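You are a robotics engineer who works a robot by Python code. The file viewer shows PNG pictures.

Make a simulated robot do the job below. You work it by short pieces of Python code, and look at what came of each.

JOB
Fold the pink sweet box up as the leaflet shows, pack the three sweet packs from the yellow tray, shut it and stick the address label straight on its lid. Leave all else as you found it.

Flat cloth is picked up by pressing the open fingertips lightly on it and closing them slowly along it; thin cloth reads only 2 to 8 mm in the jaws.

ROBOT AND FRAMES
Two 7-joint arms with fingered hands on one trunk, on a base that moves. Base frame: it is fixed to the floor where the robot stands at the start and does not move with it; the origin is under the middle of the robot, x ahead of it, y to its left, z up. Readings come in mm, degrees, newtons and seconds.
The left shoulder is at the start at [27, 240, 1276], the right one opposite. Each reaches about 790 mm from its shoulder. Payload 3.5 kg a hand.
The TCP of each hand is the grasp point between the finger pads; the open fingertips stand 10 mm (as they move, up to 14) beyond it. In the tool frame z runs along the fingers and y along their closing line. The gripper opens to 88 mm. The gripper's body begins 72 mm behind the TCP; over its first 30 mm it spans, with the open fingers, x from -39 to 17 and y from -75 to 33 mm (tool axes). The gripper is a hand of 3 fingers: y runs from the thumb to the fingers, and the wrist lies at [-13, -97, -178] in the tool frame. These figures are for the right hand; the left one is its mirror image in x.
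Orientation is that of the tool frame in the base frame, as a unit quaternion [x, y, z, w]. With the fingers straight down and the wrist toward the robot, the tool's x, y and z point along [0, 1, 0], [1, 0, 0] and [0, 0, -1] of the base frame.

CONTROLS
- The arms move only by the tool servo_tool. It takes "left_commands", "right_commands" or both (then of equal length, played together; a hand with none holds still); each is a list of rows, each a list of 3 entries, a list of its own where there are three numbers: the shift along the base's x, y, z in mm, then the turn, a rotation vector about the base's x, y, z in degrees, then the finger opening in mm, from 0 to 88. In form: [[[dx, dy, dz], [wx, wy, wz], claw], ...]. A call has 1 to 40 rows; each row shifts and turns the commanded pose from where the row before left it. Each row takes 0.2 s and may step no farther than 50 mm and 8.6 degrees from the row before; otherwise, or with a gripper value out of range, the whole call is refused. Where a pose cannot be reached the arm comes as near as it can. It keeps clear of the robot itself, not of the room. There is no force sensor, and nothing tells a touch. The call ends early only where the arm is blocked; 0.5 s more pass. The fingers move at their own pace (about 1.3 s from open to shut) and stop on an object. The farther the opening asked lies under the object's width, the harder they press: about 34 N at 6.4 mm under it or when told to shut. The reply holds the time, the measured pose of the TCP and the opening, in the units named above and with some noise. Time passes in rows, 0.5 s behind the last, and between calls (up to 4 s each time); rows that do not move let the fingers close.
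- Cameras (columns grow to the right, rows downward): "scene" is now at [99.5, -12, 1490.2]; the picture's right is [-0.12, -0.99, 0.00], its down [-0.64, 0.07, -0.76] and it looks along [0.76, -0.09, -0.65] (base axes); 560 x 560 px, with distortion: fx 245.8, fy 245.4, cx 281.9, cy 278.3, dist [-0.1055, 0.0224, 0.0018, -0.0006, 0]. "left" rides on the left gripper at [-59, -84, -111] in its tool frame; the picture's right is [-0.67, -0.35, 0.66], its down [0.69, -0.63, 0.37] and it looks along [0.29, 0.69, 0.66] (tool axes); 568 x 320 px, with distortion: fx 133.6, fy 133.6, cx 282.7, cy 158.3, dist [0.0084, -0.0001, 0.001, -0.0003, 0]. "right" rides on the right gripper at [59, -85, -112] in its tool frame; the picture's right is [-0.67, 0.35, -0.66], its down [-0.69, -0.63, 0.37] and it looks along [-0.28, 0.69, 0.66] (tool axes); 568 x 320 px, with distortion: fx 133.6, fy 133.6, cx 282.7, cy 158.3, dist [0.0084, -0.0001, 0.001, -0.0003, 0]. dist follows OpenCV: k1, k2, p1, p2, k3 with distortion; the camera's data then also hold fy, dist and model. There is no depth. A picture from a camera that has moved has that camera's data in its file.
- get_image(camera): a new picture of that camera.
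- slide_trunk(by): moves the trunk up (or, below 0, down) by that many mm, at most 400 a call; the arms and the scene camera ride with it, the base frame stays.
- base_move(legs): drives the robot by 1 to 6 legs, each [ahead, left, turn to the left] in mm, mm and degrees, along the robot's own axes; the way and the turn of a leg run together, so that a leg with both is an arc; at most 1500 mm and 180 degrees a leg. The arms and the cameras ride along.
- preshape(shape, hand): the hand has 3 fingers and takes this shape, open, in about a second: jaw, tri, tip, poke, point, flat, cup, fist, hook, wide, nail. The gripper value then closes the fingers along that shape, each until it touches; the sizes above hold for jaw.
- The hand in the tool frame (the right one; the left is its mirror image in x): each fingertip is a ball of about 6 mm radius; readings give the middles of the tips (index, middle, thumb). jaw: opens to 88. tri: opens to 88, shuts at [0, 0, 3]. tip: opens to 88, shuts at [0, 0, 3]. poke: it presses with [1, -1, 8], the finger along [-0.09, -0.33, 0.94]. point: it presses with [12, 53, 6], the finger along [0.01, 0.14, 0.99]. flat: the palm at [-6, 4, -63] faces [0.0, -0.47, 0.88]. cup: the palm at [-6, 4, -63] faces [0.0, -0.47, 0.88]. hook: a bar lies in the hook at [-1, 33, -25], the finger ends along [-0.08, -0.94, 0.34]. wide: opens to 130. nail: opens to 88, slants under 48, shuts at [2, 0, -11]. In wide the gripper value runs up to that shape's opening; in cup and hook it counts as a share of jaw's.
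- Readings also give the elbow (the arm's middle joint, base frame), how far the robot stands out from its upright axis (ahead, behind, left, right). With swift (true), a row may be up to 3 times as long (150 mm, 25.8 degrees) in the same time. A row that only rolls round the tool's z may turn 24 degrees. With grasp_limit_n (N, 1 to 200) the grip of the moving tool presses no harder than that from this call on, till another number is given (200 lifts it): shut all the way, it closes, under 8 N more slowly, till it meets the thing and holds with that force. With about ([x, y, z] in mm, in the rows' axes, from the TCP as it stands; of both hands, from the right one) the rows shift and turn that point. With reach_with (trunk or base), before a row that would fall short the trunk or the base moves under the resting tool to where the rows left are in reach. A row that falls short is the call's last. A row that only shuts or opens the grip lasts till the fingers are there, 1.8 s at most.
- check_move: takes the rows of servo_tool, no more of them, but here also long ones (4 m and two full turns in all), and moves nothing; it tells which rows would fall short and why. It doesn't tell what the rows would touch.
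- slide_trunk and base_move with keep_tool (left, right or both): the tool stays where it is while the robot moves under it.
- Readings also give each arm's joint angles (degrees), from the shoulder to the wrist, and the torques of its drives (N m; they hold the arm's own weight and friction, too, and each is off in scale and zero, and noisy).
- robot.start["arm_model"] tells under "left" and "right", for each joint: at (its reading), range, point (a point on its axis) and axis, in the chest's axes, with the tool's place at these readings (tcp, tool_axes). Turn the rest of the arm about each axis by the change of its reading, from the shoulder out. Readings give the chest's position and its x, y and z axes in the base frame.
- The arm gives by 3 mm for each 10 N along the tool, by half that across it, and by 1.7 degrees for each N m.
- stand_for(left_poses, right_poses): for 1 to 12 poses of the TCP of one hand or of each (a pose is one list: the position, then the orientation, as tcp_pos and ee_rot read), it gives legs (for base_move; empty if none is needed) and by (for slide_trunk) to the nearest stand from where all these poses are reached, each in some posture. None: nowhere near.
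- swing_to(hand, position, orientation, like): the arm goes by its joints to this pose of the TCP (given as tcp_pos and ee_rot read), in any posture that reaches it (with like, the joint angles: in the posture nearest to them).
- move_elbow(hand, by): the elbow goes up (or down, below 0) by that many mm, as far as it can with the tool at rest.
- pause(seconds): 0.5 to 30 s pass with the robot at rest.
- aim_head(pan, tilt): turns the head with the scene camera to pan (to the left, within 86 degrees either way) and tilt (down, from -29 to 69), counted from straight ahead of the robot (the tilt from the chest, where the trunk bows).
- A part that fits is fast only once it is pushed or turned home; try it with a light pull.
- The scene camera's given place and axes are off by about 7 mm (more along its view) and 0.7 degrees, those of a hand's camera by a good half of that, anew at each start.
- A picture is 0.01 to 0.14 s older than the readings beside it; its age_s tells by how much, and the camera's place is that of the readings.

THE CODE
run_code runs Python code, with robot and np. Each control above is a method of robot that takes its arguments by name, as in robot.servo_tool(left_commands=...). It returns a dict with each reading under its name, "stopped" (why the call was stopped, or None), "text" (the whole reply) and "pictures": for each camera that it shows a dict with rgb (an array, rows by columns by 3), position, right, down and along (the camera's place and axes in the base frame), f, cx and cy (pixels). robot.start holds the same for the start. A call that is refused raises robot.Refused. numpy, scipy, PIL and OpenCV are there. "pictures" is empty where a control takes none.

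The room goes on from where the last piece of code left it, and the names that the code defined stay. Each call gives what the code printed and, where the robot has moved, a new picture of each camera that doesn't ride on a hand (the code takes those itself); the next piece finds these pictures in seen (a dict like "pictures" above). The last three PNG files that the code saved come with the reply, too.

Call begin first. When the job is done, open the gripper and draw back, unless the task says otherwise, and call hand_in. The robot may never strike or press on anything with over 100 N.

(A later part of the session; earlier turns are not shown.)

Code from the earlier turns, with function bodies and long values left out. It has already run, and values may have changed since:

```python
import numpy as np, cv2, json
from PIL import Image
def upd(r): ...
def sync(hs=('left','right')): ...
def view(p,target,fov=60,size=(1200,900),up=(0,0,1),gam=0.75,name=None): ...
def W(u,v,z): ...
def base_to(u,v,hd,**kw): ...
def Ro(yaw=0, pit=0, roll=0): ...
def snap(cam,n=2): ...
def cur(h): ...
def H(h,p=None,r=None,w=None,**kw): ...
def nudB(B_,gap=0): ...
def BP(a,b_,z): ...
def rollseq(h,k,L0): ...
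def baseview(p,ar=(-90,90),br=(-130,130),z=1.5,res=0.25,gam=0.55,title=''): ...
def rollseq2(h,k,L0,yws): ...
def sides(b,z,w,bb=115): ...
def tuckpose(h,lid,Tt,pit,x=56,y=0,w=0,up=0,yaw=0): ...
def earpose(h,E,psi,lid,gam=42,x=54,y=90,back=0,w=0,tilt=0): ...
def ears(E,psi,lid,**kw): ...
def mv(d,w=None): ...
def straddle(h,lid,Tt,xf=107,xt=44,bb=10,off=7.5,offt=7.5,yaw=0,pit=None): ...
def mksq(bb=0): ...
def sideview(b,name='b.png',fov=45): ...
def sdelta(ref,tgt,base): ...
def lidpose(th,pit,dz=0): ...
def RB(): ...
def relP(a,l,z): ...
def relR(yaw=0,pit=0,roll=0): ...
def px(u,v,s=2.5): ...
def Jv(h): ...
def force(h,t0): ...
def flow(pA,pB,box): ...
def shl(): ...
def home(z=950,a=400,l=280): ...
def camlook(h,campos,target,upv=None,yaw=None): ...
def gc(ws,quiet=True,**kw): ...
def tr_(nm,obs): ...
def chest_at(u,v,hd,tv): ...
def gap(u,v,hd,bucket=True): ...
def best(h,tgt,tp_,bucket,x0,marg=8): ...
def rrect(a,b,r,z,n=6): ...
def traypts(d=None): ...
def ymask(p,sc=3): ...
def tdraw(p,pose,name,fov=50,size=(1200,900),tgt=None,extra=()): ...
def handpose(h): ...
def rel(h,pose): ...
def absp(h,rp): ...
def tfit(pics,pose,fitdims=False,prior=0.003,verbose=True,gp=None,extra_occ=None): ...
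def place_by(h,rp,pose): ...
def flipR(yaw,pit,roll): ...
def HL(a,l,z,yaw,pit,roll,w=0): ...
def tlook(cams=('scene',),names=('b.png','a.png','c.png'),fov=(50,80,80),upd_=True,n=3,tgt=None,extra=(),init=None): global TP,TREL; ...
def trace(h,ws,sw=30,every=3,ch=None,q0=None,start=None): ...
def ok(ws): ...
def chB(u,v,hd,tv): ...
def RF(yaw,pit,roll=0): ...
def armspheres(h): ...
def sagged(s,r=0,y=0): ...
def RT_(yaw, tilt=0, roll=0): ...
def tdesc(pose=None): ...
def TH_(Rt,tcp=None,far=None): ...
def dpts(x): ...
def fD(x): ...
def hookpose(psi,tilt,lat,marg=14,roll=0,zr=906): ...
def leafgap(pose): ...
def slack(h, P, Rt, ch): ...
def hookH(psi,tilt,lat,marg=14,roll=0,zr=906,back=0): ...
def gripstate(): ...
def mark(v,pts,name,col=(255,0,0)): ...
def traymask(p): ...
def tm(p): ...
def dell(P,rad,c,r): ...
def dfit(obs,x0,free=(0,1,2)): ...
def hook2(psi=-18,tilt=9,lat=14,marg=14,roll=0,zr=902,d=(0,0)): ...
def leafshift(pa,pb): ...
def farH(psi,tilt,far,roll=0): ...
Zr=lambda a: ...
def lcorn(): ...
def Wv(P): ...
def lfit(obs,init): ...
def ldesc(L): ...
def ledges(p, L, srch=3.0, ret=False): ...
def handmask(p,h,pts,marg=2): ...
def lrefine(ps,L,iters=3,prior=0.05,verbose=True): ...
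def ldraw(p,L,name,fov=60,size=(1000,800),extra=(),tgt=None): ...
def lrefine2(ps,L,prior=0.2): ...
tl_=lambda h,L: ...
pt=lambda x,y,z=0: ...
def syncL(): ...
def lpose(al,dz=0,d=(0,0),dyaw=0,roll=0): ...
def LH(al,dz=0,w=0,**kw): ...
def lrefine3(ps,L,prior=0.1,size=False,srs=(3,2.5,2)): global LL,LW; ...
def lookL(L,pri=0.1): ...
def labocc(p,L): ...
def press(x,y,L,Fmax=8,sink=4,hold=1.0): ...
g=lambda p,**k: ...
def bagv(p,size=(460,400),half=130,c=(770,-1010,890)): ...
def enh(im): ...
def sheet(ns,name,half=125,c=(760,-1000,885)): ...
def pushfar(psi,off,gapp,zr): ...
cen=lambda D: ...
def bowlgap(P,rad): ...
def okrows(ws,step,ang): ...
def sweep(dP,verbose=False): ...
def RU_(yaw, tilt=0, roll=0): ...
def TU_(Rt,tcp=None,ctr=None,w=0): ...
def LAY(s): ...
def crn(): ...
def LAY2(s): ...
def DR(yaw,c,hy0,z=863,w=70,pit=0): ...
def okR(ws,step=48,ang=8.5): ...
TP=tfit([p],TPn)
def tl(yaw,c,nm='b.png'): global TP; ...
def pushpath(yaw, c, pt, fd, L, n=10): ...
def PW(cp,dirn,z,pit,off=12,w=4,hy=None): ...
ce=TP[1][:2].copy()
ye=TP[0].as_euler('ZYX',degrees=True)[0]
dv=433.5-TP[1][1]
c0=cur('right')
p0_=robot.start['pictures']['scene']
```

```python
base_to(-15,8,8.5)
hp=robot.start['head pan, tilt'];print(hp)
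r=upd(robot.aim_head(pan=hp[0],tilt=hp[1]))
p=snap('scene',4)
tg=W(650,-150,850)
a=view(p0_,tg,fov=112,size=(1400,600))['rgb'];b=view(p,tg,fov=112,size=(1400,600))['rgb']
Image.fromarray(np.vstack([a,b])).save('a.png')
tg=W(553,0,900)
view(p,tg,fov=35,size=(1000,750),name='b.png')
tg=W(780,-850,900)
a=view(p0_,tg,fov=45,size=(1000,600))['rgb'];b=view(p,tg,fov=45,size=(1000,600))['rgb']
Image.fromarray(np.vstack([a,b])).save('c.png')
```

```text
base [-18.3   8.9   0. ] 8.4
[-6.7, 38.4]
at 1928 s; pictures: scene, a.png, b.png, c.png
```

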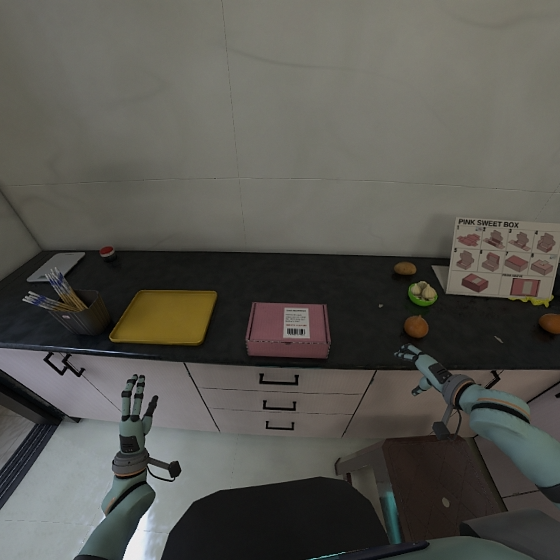

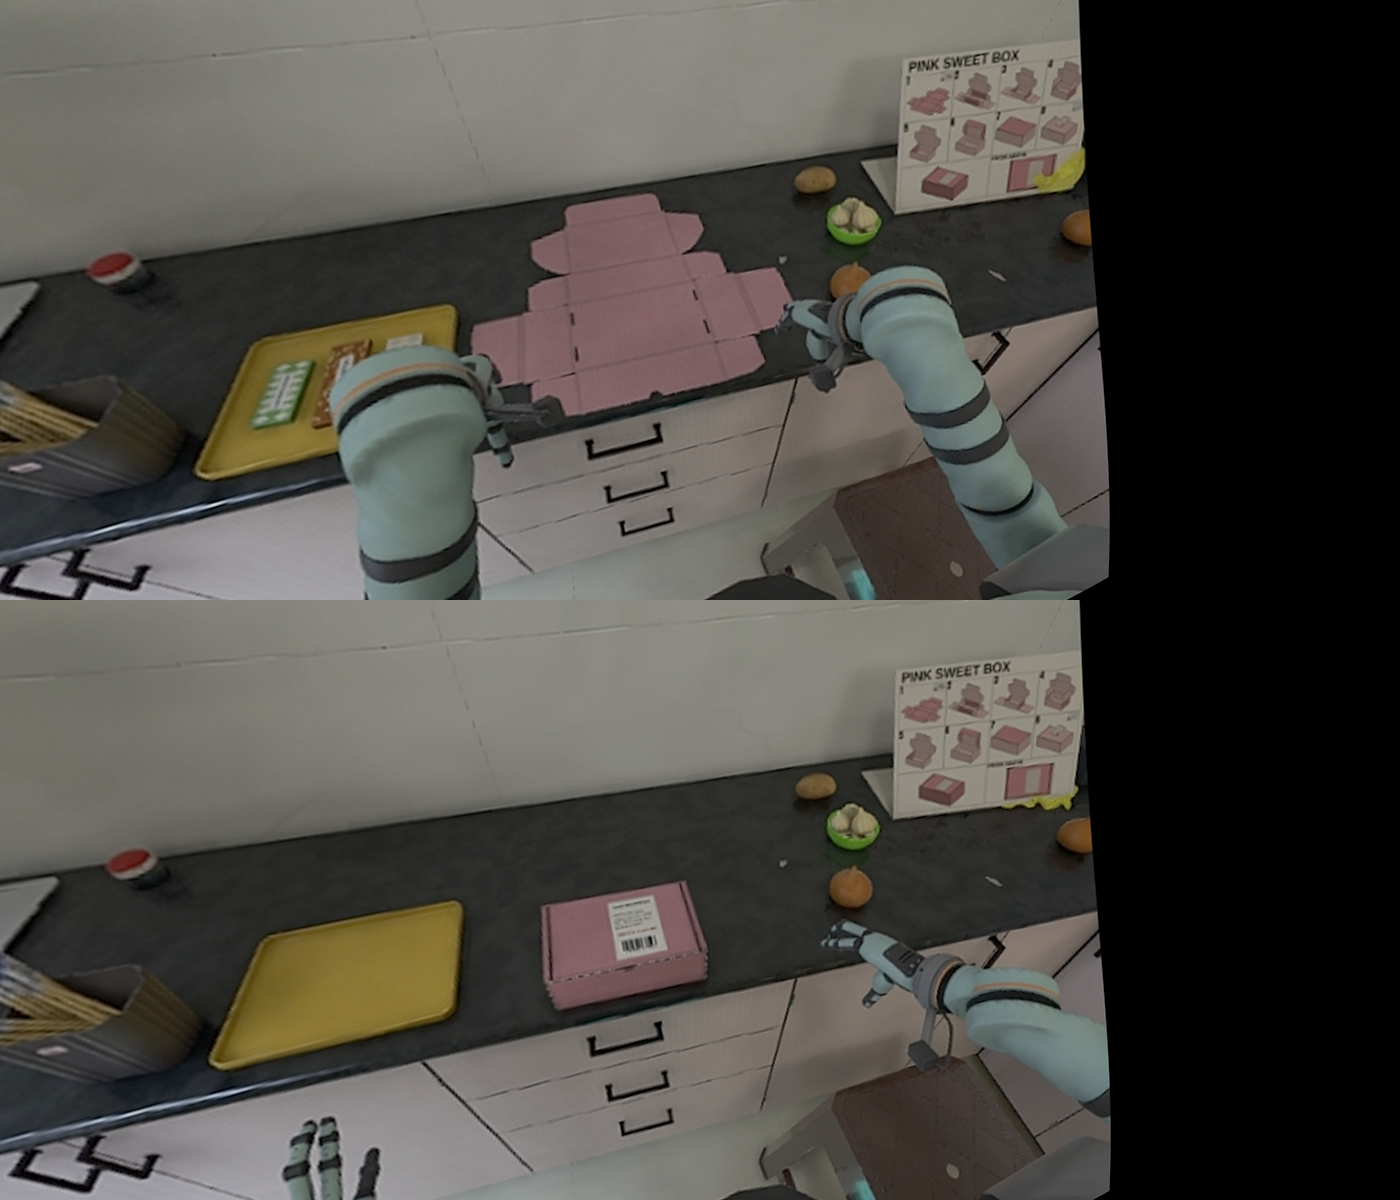

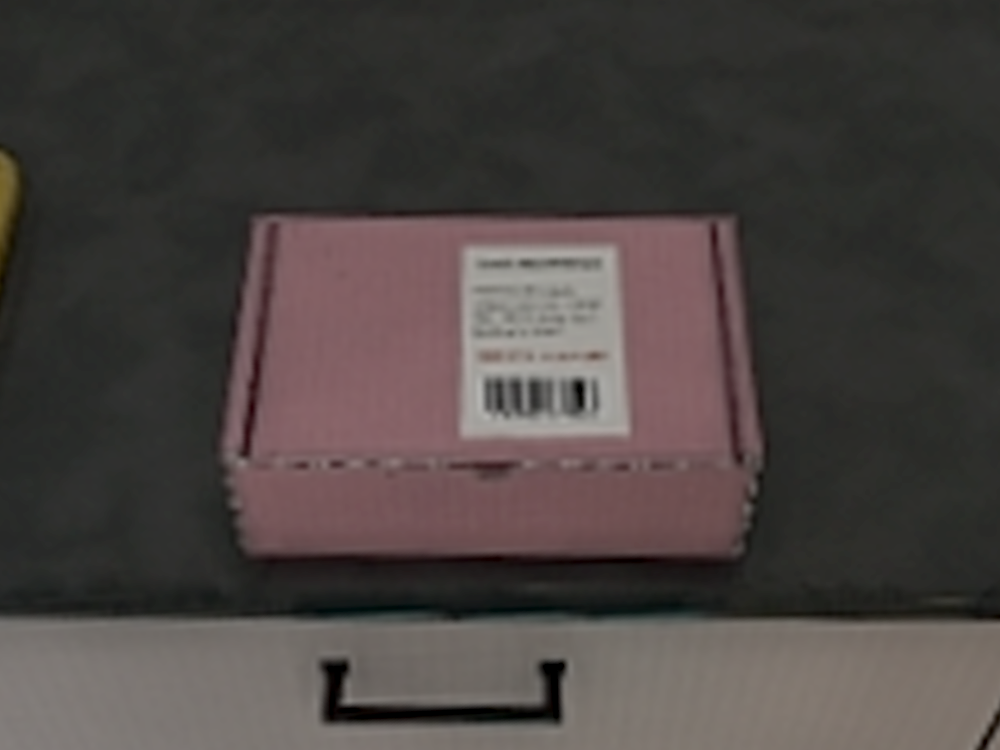

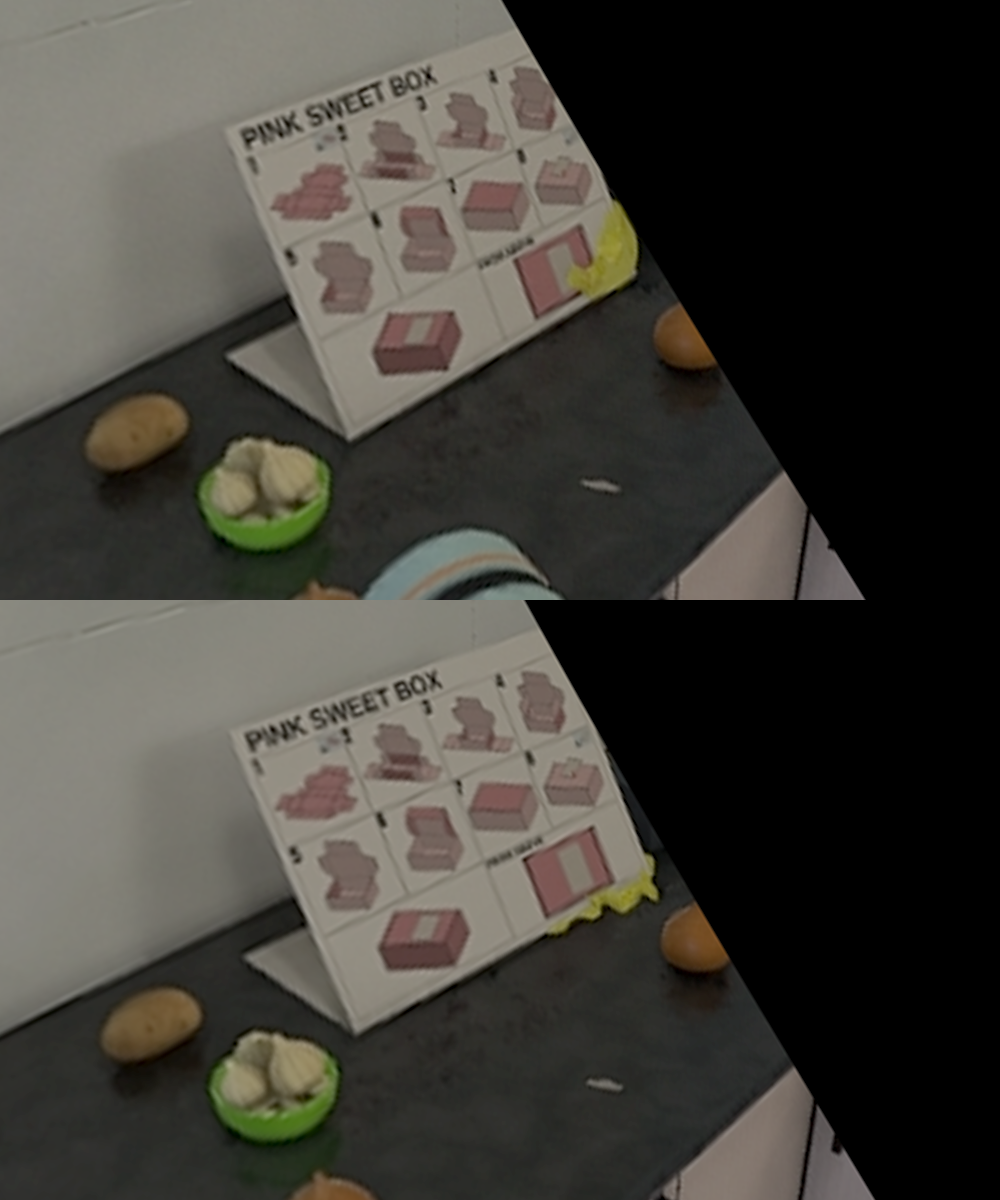

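Request:
hand_in()

```text
Handed in.
```

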